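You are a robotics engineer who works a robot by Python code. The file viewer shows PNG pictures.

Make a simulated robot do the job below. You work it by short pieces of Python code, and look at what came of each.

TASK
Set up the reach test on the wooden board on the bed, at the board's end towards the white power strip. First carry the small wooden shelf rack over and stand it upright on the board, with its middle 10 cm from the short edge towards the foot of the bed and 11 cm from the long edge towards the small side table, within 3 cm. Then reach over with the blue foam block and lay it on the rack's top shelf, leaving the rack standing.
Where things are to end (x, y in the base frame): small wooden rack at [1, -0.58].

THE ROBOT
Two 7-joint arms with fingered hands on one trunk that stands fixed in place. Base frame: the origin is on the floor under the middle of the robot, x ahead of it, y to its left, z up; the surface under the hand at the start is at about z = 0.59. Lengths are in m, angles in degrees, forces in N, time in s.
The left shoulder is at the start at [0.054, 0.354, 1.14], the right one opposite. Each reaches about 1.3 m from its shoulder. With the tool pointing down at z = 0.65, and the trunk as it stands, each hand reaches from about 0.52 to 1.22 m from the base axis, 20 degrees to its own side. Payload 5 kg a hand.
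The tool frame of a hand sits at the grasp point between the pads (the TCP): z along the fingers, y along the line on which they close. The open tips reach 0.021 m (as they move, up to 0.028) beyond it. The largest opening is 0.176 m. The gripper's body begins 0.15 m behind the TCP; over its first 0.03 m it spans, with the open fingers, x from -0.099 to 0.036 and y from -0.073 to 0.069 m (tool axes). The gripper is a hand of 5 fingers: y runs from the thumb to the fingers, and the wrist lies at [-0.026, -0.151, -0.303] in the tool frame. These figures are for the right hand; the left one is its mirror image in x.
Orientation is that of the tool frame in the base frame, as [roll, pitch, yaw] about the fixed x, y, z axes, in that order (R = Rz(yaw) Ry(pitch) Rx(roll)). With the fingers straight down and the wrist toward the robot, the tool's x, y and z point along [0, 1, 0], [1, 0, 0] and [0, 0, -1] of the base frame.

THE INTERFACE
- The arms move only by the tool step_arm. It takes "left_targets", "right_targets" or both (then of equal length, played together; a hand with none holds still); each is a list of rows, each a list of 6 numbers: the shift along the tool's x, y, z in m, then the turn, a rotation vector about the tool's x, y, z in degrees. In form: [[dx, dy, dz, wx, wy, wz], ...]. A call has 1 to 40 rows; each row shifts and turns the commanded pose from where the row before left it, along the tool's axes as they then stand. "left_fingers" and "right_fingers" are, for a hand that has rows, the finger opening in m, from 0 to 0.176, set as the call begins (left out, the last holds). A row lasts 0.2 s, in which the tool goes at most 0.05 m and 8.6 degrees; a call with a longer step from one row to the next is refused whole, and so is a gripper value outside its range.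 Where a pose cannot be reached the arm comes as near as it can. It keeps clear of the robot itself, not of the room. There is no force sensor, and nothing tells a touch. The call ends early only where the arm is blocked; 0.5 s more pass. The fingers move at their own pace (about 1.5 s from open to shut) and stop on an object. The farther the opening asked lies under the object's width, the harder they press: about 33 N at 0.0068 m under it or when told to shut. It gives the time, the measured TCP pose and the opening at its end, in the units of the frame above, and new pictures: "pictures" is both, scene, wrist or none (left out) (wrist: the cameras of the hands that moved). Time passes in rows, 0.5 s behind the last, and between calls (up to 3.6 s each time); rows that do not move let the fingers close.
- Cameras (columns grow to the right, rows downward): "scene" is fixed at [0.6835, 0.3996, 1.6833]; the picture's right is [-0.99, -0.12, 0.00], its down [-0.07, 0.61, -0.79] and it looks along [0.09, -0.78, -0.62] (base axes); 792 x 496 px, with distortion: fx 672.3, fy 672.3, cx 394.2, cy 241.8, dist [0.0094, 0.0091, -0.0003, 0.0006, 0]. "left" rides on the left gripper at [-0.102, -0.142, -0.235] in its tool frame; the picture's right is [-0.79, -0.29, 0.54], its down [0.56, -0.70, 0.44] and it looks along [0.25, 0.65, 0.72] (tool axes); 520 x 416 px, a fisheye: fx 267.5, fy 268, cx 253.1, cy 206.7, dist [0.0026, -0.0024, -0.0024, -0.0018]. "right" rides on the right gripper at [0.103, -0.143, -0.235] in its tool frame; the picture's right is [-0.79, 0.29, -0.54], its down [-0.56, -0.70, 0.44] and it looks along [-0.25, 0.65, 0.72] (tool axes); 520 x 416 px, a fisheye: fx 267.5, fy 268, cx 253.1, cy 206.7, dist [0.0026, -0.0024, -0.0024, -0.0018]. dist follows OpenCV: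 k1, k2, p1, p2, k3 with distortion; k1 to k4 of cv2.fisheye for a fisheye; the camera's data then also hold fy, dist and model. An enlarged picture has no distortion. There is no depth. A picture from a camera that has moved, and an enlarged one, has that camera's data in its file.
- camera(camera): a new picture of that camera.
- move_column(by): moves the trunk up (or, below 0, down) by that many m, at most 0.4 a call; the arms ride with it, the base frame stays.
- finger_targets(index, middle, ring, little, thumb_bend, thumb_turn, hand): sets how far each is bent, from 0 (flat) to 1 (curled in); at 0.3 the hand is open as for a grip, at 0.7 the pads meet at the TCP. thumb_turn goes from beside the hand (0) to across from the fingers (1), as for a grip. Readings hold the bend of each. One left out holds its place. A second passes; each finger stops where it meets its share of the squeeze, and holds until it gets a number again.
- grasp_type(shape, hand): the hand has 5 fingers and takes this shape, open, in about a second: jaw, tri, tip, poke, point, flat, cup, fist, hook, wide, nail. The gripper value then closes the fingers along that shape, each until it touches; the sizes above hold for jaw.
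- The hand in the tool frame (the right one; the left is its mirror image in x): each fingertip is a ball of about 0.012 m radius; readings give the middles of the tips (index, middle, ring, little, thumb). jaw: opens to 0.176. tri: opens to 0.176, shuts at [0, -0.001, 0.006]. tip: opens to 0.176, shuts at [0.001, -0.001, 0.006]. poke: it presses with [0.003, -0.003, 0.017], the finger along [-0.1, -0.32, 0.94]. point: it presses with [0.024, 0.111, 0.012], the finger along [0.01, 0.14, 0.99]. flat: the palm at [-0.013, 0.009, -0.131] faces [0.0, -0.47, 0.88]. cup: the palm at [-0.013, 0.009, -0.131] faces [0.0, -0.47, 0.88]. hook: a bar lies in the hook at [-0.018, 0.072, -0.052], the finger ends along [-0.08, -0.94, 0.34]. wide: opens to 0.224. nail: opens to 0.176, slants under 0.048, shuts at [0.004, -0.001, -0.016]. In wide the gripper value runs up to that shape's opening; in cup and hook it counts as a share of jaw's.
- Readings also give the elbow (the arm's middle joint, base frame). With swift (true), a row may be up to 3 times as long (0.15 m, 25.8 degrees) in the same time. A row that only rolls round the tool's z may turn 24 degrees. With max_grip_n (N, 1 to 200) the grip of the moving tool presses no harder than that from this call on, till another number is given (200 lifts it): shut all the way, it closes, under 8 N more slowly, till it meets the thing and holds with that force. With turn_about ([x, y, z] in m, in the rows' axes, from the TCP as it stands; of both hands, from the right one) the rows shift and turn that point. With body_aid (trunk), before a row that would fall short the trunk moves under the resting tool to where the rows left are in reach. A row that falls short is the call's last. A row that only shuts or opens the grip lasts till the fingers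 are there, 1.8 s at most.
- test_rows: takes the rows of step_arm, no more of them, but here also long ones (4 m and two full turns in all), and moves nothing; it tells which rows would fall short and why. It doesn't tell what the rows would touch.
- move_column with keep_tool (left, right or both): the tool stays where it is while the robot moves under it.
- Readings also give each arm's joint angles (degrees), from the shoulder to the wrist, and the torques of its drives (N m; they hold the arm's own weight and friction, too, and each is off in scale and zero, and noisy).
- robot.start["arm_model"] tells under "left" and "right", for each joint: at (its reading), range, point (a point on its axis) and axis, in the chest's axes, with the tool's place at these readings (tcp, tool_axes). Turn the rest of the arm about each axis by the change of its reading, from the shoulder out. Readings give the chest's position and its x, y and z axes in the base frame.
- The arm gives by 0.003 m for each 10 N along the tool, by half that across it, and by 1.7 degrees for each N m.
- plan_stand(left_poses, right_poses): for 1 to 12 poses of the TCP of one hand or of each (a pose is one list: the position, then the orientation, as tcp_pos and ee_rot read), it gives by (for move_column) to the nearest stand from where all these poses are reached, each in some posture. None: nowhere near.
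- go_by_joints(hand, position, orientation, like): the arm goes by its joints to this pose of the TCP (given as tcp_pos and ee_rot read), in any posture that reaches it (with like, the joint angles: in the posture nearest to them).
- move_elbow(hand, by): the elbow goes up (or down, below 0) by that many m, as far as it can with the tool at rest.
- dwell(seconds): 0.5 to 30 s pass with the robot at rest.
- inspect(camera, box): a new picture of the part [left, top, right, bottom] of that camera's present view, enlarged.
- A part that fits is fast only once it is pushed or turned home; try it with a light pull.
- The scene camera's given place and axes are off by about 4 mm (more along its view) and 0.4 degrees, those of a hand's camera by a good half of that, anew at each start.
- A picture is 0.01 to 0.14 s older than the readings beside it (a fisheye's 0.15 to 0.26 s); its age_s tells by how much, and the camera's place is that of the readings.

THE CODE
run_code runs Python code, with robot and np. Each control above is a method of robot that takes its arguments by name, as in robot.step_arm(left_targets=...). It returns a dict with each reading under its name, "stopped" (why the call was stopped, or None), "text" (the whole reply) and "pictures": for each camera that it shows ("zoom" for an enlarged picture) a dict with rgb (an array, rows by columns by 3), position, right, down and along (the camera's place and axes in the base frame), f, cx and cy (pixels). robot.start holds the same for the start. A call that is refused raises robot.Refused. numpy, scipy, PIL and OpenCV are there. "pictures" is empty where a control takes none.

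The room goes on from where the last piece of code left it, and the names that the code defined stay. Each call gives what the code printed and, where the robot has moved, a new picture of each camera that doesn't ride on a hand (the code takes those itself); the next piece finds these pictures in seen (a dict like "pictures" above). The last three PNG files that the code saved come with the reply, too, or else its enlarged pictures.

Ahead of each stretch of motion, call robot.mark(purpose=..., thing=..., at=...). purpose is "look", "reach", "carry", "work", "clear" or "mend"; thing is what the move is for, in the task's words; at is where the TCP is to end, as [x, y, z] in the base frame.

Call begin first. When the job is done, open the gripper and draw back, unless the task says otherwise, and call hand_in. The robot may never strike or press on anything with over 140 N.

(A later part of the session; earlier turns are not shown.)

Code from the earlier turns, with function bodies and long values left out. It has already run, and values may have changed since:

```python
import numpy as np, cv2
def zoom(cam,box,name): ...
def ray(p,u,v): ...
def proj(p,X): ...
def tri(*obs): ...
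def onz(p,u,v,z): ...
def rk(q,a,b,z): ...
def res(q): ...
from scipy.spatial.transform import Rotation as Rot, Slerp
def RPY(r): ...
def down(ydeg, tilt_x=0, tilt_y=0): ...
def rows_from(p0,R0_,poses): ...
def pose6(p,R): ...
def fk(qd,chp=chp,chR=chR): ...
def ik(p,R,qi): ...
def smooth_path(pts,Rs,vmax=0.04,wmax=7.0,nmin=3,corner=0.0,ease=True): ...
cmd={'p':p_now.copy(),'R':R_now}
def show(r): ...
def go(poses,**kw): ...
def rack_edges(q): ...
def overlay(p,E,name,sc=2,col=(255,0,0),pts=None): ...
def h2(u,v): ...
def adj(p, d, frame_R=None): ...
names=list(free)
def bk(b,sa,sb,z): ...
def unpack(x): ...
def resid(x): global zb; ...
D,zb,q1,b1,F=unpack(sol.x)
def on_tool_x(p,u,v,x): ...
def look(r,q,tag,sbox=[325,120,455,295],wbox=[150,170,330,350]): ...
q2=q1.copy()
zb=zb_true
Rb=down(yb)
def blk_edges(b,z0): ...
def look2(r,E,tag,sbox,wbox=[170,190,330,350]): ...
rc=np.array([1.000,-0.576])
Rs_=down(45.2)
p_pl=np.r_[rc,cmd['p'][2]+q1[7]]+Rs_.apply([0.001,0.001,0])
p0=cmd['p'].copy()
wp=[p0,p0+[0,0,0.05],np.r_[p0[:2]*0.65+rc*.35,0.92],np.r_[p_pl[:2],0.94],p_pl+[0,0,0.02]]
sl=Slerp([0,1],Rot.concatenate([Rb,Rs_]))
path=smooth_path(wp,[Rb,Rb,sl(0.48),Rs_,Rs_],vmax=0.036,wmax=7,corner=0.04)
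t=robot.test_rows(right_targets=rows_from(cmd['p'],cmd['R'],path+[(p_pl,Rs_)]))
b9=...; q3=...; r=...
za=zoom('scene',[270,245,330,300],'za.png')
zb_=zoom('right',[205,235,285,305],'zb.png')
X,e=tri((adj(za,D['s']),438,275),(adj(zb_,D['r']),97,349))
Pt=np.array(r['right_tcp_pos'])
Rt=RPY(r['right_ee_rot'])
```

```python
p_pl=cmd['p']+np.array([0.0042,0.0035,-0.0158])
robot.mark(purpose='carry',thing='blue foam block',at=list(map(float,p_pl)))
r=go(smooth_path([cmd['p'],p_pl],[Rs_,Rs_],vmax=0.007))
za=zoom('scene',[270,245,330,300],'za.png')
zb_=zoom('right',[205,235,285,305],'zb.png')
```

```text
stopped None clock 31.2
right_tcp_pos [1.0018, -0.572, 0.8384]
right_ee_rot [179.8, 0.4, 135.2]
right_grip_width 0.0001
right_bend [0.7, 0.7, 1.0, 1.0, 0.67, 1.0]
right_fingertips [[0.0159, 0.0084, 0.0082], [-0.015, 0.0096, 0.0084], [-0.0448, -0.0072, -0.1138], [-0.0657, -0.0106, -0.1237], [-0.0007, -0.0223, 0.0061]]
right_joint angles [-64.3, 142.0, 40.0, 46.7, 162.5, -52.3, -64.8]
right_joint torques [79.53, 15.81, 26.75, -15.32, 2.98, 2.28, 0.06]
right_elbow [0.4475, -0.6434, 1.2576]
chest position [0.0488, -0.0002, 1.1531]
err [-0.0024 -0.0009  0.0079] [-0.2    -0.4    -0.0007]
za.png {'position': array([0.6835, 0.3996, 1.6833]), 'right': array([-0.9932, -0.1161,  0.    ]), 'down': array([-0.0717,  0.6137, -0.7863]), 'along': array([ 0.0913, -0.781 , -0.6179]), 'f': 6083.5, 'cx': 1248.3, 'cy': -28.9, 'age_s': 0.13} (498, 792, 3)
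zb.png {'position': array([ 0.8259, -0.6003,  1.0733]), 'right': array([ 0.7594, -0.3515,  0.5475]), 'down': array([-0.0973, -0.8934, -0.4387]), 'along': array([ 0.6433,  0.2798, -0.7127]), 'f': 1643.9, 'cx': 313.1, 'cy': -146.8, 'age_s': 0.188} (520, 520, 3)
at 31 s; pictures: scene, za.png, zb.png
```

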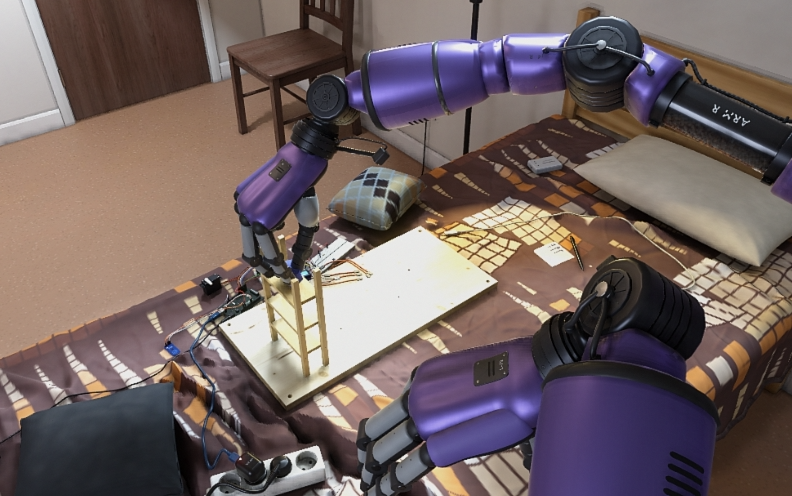

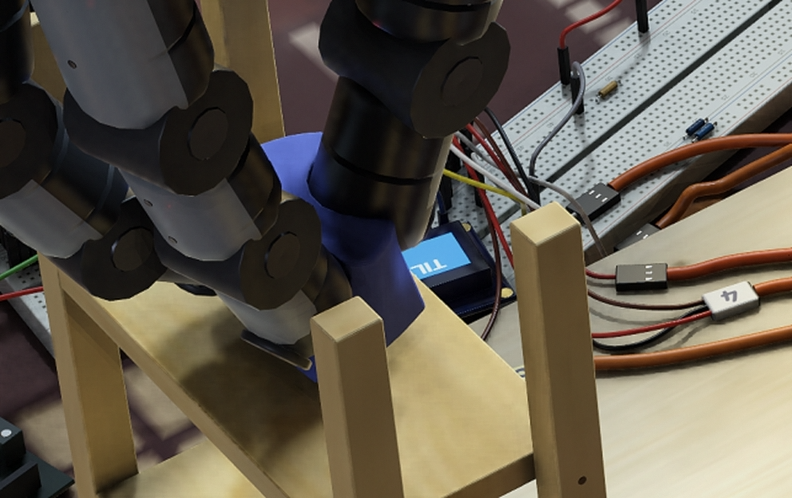

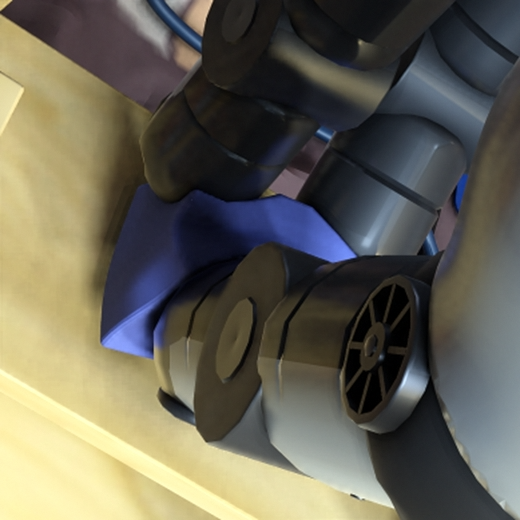

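```python
print(r['text'])
X,e=tri((adj(za,D['s']),424,309),(adj(zb_,D['r']),102,344));print(X,e)
c=robot.camera(camera='right');print(c['text'],c['pictures']['right']['position'])
for rows in ([[0,0,0.002,0,0,0]],[[0,0,0.008,0,0,0]],[[0,0,0.004,0,-3,0],[0,0,0.004,0,-3,0]],[[0,0,-0.1,0,0,0]]):
    print(rows,robot.test_rows(right_targets=rows)['text'])
```

```text
clock: 31.2
left_tcp_pos: [0.6551, -0.0989, 0.9449]
left_ee_rot: [-179.9, 0.0, 90.0]
left_grip_width: 0.1758
left_shape: jaw
left_bend: [0.3, 0.3, 0.3, 0.3, 0.3, 0.97]
left_fingertips: [[-0.0104, 0.1, 0.0061], [0.0196, 0.1, 0.0073], [0.0477, 0.1014, -0.0001], [0.075, 0.0984, -0.0321], [0.0, -0.1008, 0.0042]]
left_joint angles: [87.2, 3.4, -68.5, 109.0, 45.4, -115.8, 85.3]
left_joint torques: [59.32, -5.58, 31.91, 6.92, -5.26, -0.08, 0.11]
left_elbow: [0.5458, 0.3505, 1.0775]
right_tcp_pos: [1.0018, -0.572, 0.8384]
right_ee_rot: [179.8, 0.4, 135.2]
right_grip_width: 0.0001
right_shape: tri
right_bend: [0.7, 0.7, 1.0, 1.0, 0.67, 1.0]
right_fingertips: [[0.0159, 0.0084, 0.0082], [-0.015, 0.0096, 0.0084], [-0.0448, -0.0072, -0.1138], [-0.0657, -0.0106, -0.1237], [-0.0007, -0.0223, 0.0061]]
right_joint angles: [-64.3, 142.0, 40.0, 46.7, 162.5, -52.3, -64.8]
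right_joint torques: [79.53, 15.81, 26.75, -15.32, 2.98, 2.28, 0.06]
right_elbow: [0.4475, -0.6434, 1.2576]
right hand out of reach, approached as far as the arm can: row 4 (row 4: joint 1, 5 at its end (1 is at the shoulder); short by 0.005 m and 0.0 degrees)
right joints allow a turn about the tool's z of: [30.0, 0.0]
trunk travel left (down, up): [-0.306, 0.495]
chest position: [0.0488, -0.0002, 1.1531]
chest axes: [[0.9901, 0.0001, -0.1401], [-0.0001, 1.0, 0.0001], [0.1401, -0.0001, 0.9901]]
[ 0.976  -0.5793  0.8082] [0.0002, 0.0002]
taken [ 0.8259 -0.6003  1.0733]
[[0, 0, 0.002, 0, 0, 0]] every row is in reach
right fingertips at the last pose, as now bent (base frame): [[0.996, -0.556, 0.827], [1.02, -0.575, 0.828], [1.027, -0.608, 0.95], [1.039, -0.625, 0.96], [0.987, -0.589, 0.829]]
[[0, 0, 0.008, 0, 0, 0]] every row is in reach
right fingertips at the last pose, as now bent (base frame): [[0.996, -0.556, 0.821], [1.02, -0.575, 0.822], [1.027, -0.608, 0.944], [1.04, -0.625, 0.954], [0.987, -0.589, 0.823]]
[[0, 0, 0.004, 0, -3, 0], [0, 0, 0.004, 0, -3, 0]] every row is in reach
right fingertips at the last pose, as now bent (base frame): [[0.997, -0.556, 0.82], [1.021, -0.576, 0.823], [1.018, -0.599, 0.948], [1.03, -0.616, 0.96], [0.987, -0.589, 0.824]]
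[[0, 0, -0.1, 0, 0, 0]] every row is in reach
right fingertips at the last pose, as now bent (base frame): [[0.995, -0.555, 0.929], [1.019, -0.575, 0.93], [1.026, -0.607, 1.052], [1.039, -0.624, 1.062], [0.986, -0.588, 0.931]]
at 31 s; pictures: scene
```

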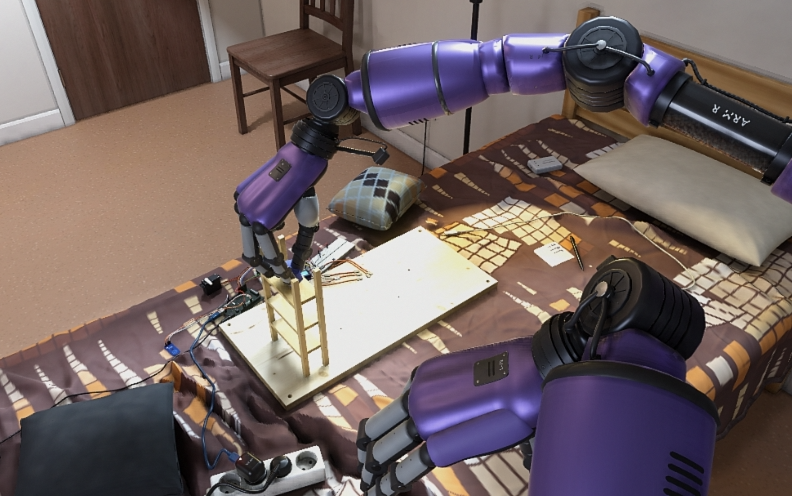

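```python
cmd['p']=np.array([1.0018,-0.572,0.8375]);cmd['R']=down(45.2)
R_l=down(45.2,0,-3)
p_pl=cmd['p']+np.array([0.0005,0.0005,-0.007])
robot.mark(purpose='carry',thing='blue foam block',at=list(map(float,p_pl)))
r=go([((cmd['p']+p_pl)/2,down(45.2,0,-1.8)),(p_pl,R_l)])
print([l for l in r['text'].split('\n') if 'reach' in l or 'allow' in l])
za=zoom('scene',[270,245,330,300],'za.png')
zb_=zoom('right',[205,235,285,305],'zb.png')
```

```text
stopped None clock 32.0
right_tcp_pos [1.001, -0.5721, 0.8334]
right_ee_rot [-180.0, 3.5, 135.0]
right_grip_width 0.0
right_bend [0.7, 0.7, 1.0, 1.0, 0.67, 1.0]
right_fingertips [[0.0159, 0.0084, 0.0082], [-0.015, 0.0096, 0.0084], [-0.0448, -0.0072, -0.1138], [-0.0657, -0.0106, -0.1237], [-0.0007, -0.0223, 0.0061]]
right_joint angles [-62.4, 140.1, 41.3, 52.0, 156.9, -47.7, -62.4]
right_joint torques [76.41, 15.85, 28.51, -13.56, 2.47, 3.06, 0.1]
right_elbow [0.4358, -0.6538, 1.2564]
chest position [0.0475, 0.0002, 1.1485]
err [-0.0013 -0.0006  0.0029] [ 0.0113 -0.5     0.1997]
["right joints allow a turn about the tool's z of: [30.0, 0.0]"]
za.png {'position': array([0.6835, 0.3996, 1.6833]), 'right': array([-0.9932, -0.1161,  0.    ]), 'down': array([-0.0717,  0.6137, -0.7863]), 'along': array([ 0.0913, -0.781 , -0.6179]), 'f': 6083.5, 'cx': 1248.3, 'cy': -28.9, 'age_s': 0.133} (498, 792, 3)
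zb.png {'position': array([ 0.8198, -0.5916,  1.0592]), 'right': array([ 0.7398, -0.3328,  0.5846]), 'down': array([-0.0859, -0.9087, -0.4085]), 'along': array([ 0.6673,  0.252 , -0.7009]), 'f': 1643.9, 'cx': 313.1, 'cy': -146.8, 'age_s': 0.19} (520, 520, 3)
at 32 s; pictures: scene, za.png, zb.png
```

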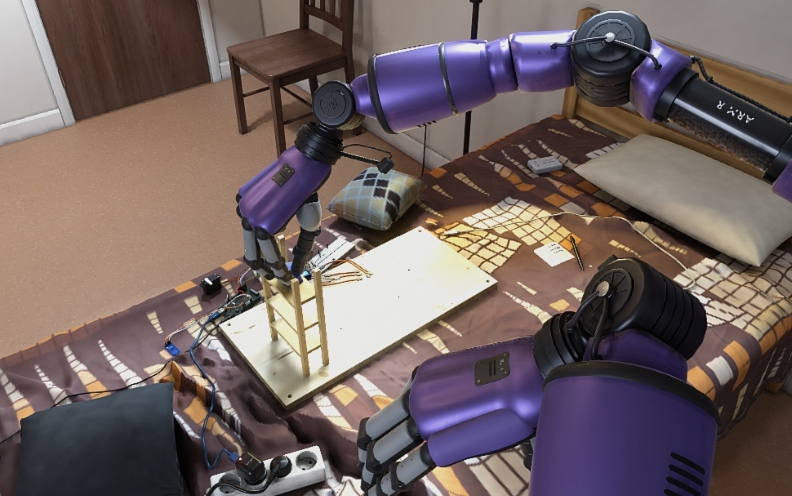

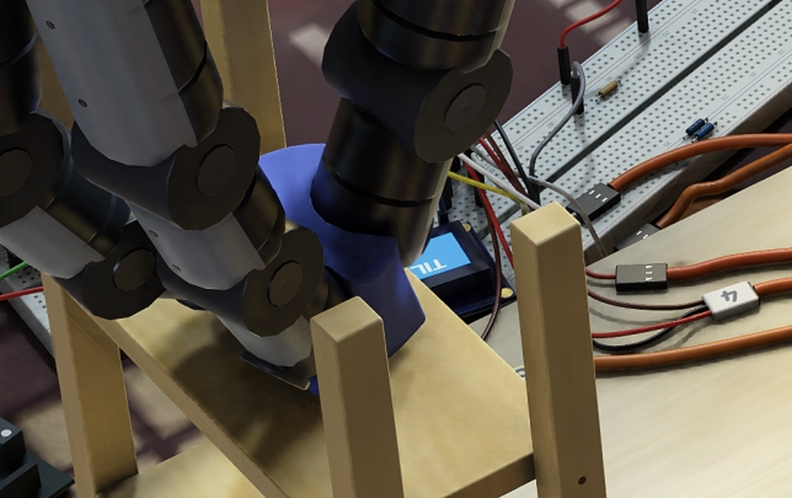

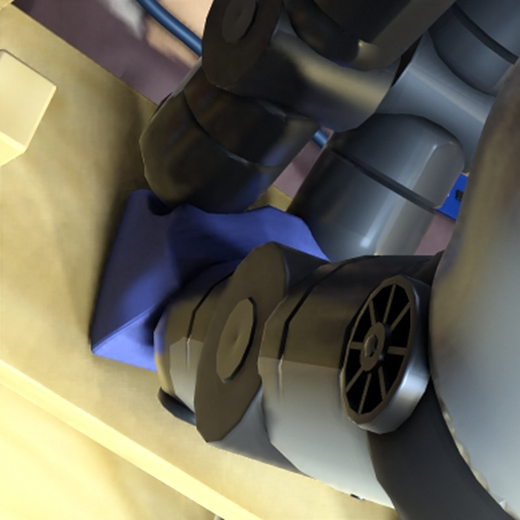

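```python
print(tri((adj(za,D['s']),426,320),(adj(zb_,D['r']),92,350)))
robot.mark(purpose='clear',thing='blue foam block',at=list(map(float,cmd['p']+[0,0,0.1])))
r=go([(cmd['p'],cmd['R'])],right_fingers=0.062)
za=zoom('scene',[245,225,345,305],'za.png')
zb_=zoom('right',[170,200,310,330],'zb.png')
```

```text
(array([ 0.9755, -0.5814,  0.8022]), [0.001, 0.001])
stopped None clock 33.5
right_tcp_pos [1.0016, -0.5719, 0.8295]
right_ee_rot [-179.8, 3.4, 135.1]
right_grip_width 0.0621
right_bend [0.56, 0.56, 0.95, 0.96, 0.56, 1.0]
right_fingertips [[0.0148, 0.0426, 0.0067], [-0.0149, 0.0446, 0.0066], [-0.0442, -0.0121, -0.0969], [-0.0643, -0.015, -0.1083], [-0.0001, -0.045, 0.0048]]
right_joint angles [-62.6, 140.0, 41.3, 52.1, 157.0, -47.6, -62.5]
right_joint torques [78.63, 16.46, 29.21, -14.61, 2.66, 2.76, 0.1]
right_elbow [0.4371, -0.6536, 1.2579]
chest position [0.0481, -0.0004, 1.1473]
err [-0.0007 -0.0004 -0.001 ] [ 0.2056 -0.3998  0.1005]
za.png {'position': array([0.6835, 0.3996, 1.6833]), 'right': array([-0.9932, -0.1161,  0.    ]), 'down': array([-0.0717,  0.6137, -0.7863]), 'along': array([ 0.0913, -0.781 , -0.6179]), 'f': 4185.9, 'cx': 1013.5, 'cy': 104.5, 'age_s': 0.109} (498, 792, 3)
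zb.png {'position': array([ 0.8181, -0.5908,  1.0586]), 'right': array([ 0.74  , -0.3306,  0.5859]), 'down': array([-0.0829, -0.9091, -0.4081]), 'along': array([ 0.6675,  0.2534, -0.7002]), 'f': 896.6, 'cx': 310.9, 'cy': 41.1, 'age_s': 0.167} (520, 520, 3)
at 33 s; pictures: scene, za.png, zb.png
```

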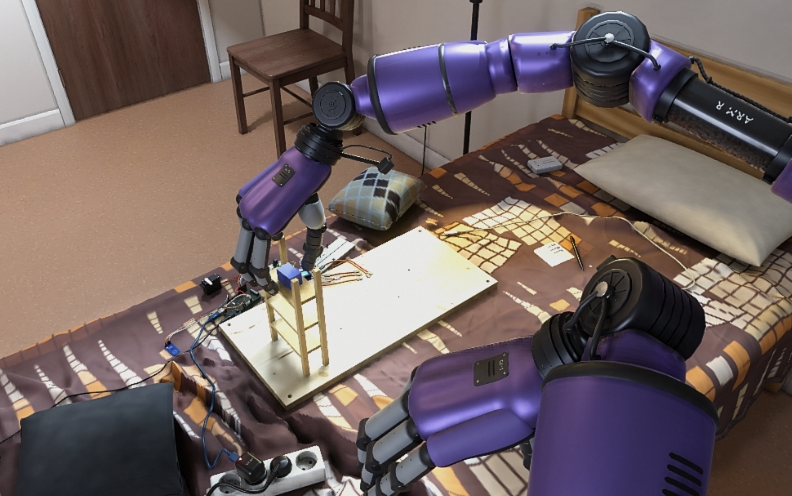

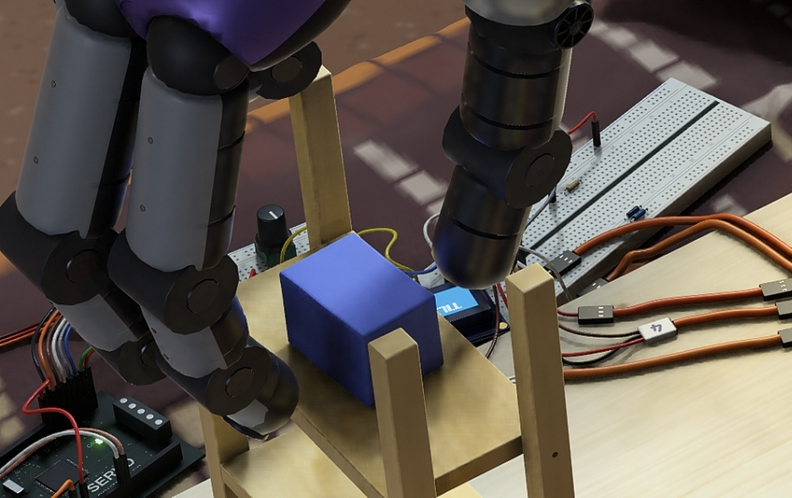

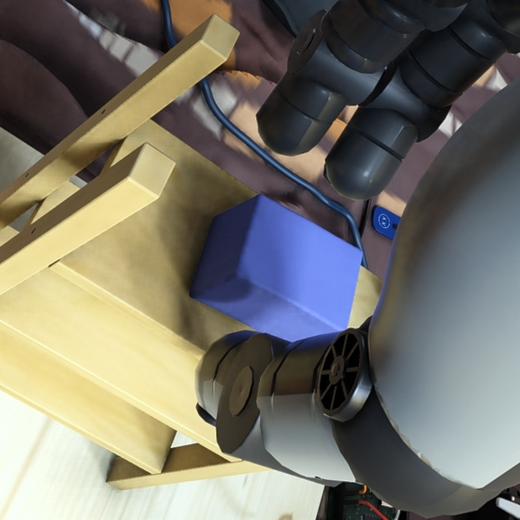

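```python
p0=cmd['p'].copy();pe=np.array([0.86,-0.64,0.99]);Re=down(35,0,-3)
path=smooth_path([p0,p0+[0,0,0.13],pe],[R_l,R_l,Re],vmax=0.036,corner=0.045)
t=robot.test_rows(right_targets=rows_from(cmd['p'],cmd['R'],path));print(t['text']);print([np.round(p_,3) for p_,_ in path])
if t['text'].startswith('every row is in reach'):
    robot.mark(purpose='clear',thing='blue foam block',at=list(map(float,pe)))
    r=go(path,right_fingers=0.14)
    zf=zoom('scene',[205,220,405,420],'final.png')
    zg=zoom('scene',[262,325,342,385],'feet.png')
    overlay(adj(zf,D['s']),rack_edges(q3),'ov.png',sc=1.5)
```

```text
every row is in reach
right fingertips at the last pose, as now bent (base frame): [[0.885, -0.603, 0.981], [0.903, -0.627, 0.983], [0.87, -0.677, 1.089], [0.878, -0.695, 1.102], [0.822, -0.665, 0.984]]
[array([ 1.002, -0.572,  0.842]), array([ 1.002, -0.572,  0.868]), array([ 1.002, -0.572,  0.902]), array([ 1.   , -0.573,  0.935]), array([ 0.982, -0.581,  0.961]), array([ 0.953, -0.595,  0.971]), array([ 0.923, -0.61 ,  0.977]), array([ 0.893, -0.624,  0.983]), array([ 0.87 , -0.635,  0.988]), array([ 0.86, -0.64,  0.99])]
stopped None clock 36.5
right_tcp_pos [0.8597, -0.6391, 0.9906]
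right_ee_rot [179.8, 3.6, 124.9]
right_grip_width 0.1411
right_bend [0.38, 0.38, 0.95, 0.96, 0.38, 0.99]
right_fingertips [[0.0152, 0.0815, 0.0063], [-0.0145, 0.0814, 0.007], [-0.0442, -0.0121, -0.0969], [-0.0638, -0.0154, -0.1077], [0.0001, -0.0838, 0.0057]]
right_joint angles [-35.8, 120.3, 39.5, 79.7, 128.6, -51.1, -33.0]
right_joint torques [58.94, 35.32, 39.37, -9.02, 1.44, 4.65, 0.05]
right_elbow [0.2602, -0.7742, 1.3185]
chest position [0.0505, 0.0017, 1.1426]
err [-0.0003  0.0009  0.0006] [-0.1942 -0.6002  0.0988]
final.png {'position': array([0.6835, 0.3996, 1.6833]), 'right': array([-0.9932, -0.1161,  0.    ]), 'down': array([-0.0717,  0.6137, -0.7863]), 'along': array([ 0.0913, -0.781 , -0.6179]), 'f': 1675.3, 'cx': 618.2, 'cy': 54.2, 'age_s': 0.121} (498, 792, 3)
feet.png {'position': array([0.6835, 0.3996, 1.6833]), 'right': array([-0.9932, -0.1161,  0.    ]), 'down': array([-0.0717,  0.6137, -0.7863]), 'along': array([ 0.0913, -0.781 , -0.6179]), 'f': 5586.9, 'cx': 1162.2, 'cy': -691.5, 'age_s': 0.121} (498, 792, 3)
at 37 s; pictures: scene, final.png, feet.png, ov.png
```

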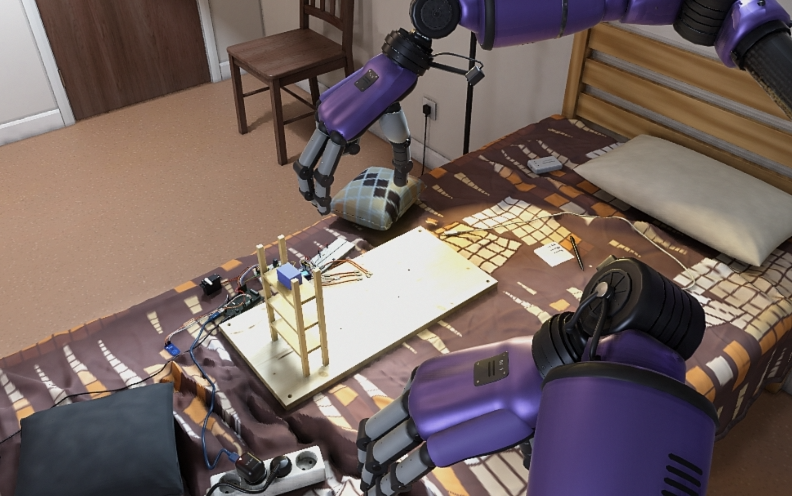

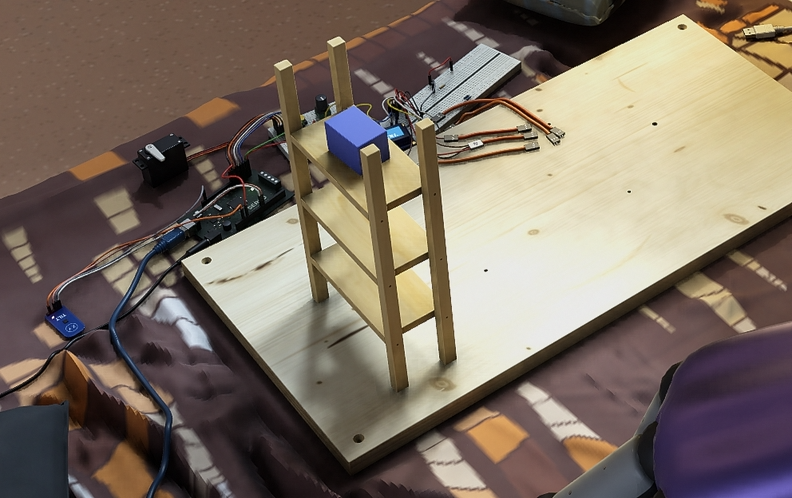

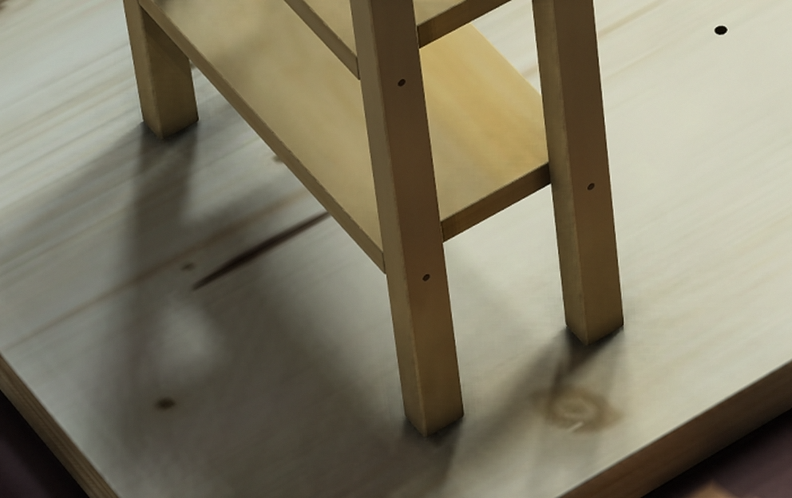

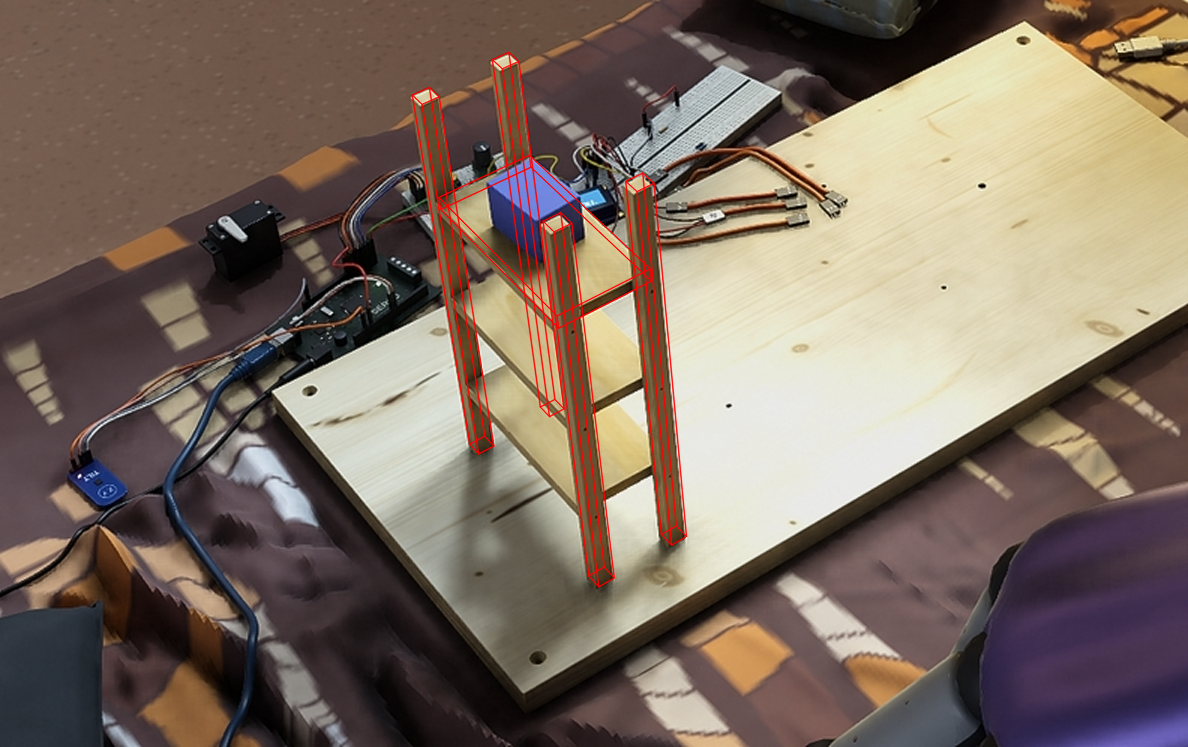

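```python
g=adj(zg,D['s'])
f1=onz(g,584,345,zb);f2=onz(g,161,139,zb)   # (-La,-Lb+w) and (La-w,Lb)
th=q3[2];ea=np.array([np.cos(th),np.sin(th)]);eb=np.array([-np.sin(th),np.cos(th)]);w=q1[5]
c_=(f1[:2]+f2[:2])/2+ea*w/2-eb*w/2
Fd=dict(zip(names,F));A_,B_,C_=Fd['A'],Fd['B'],Fd['C']
print('middle',c_,'from short edge',(c_-A_)@(C_-A_)/np.linalg.norm(C_-A_),'from long edge',(c_-A_)@(B_-A_)/np.linalg.norm(B_-A_))
```

```text
middle [ 1.0009 -0.5741] from short edge 0.098853043962186 from long edge 0.10717748193408201
at 37 s; pictures: none, as the robot has not moved
```

Request:
hand_in()

```text
Handed in.
```

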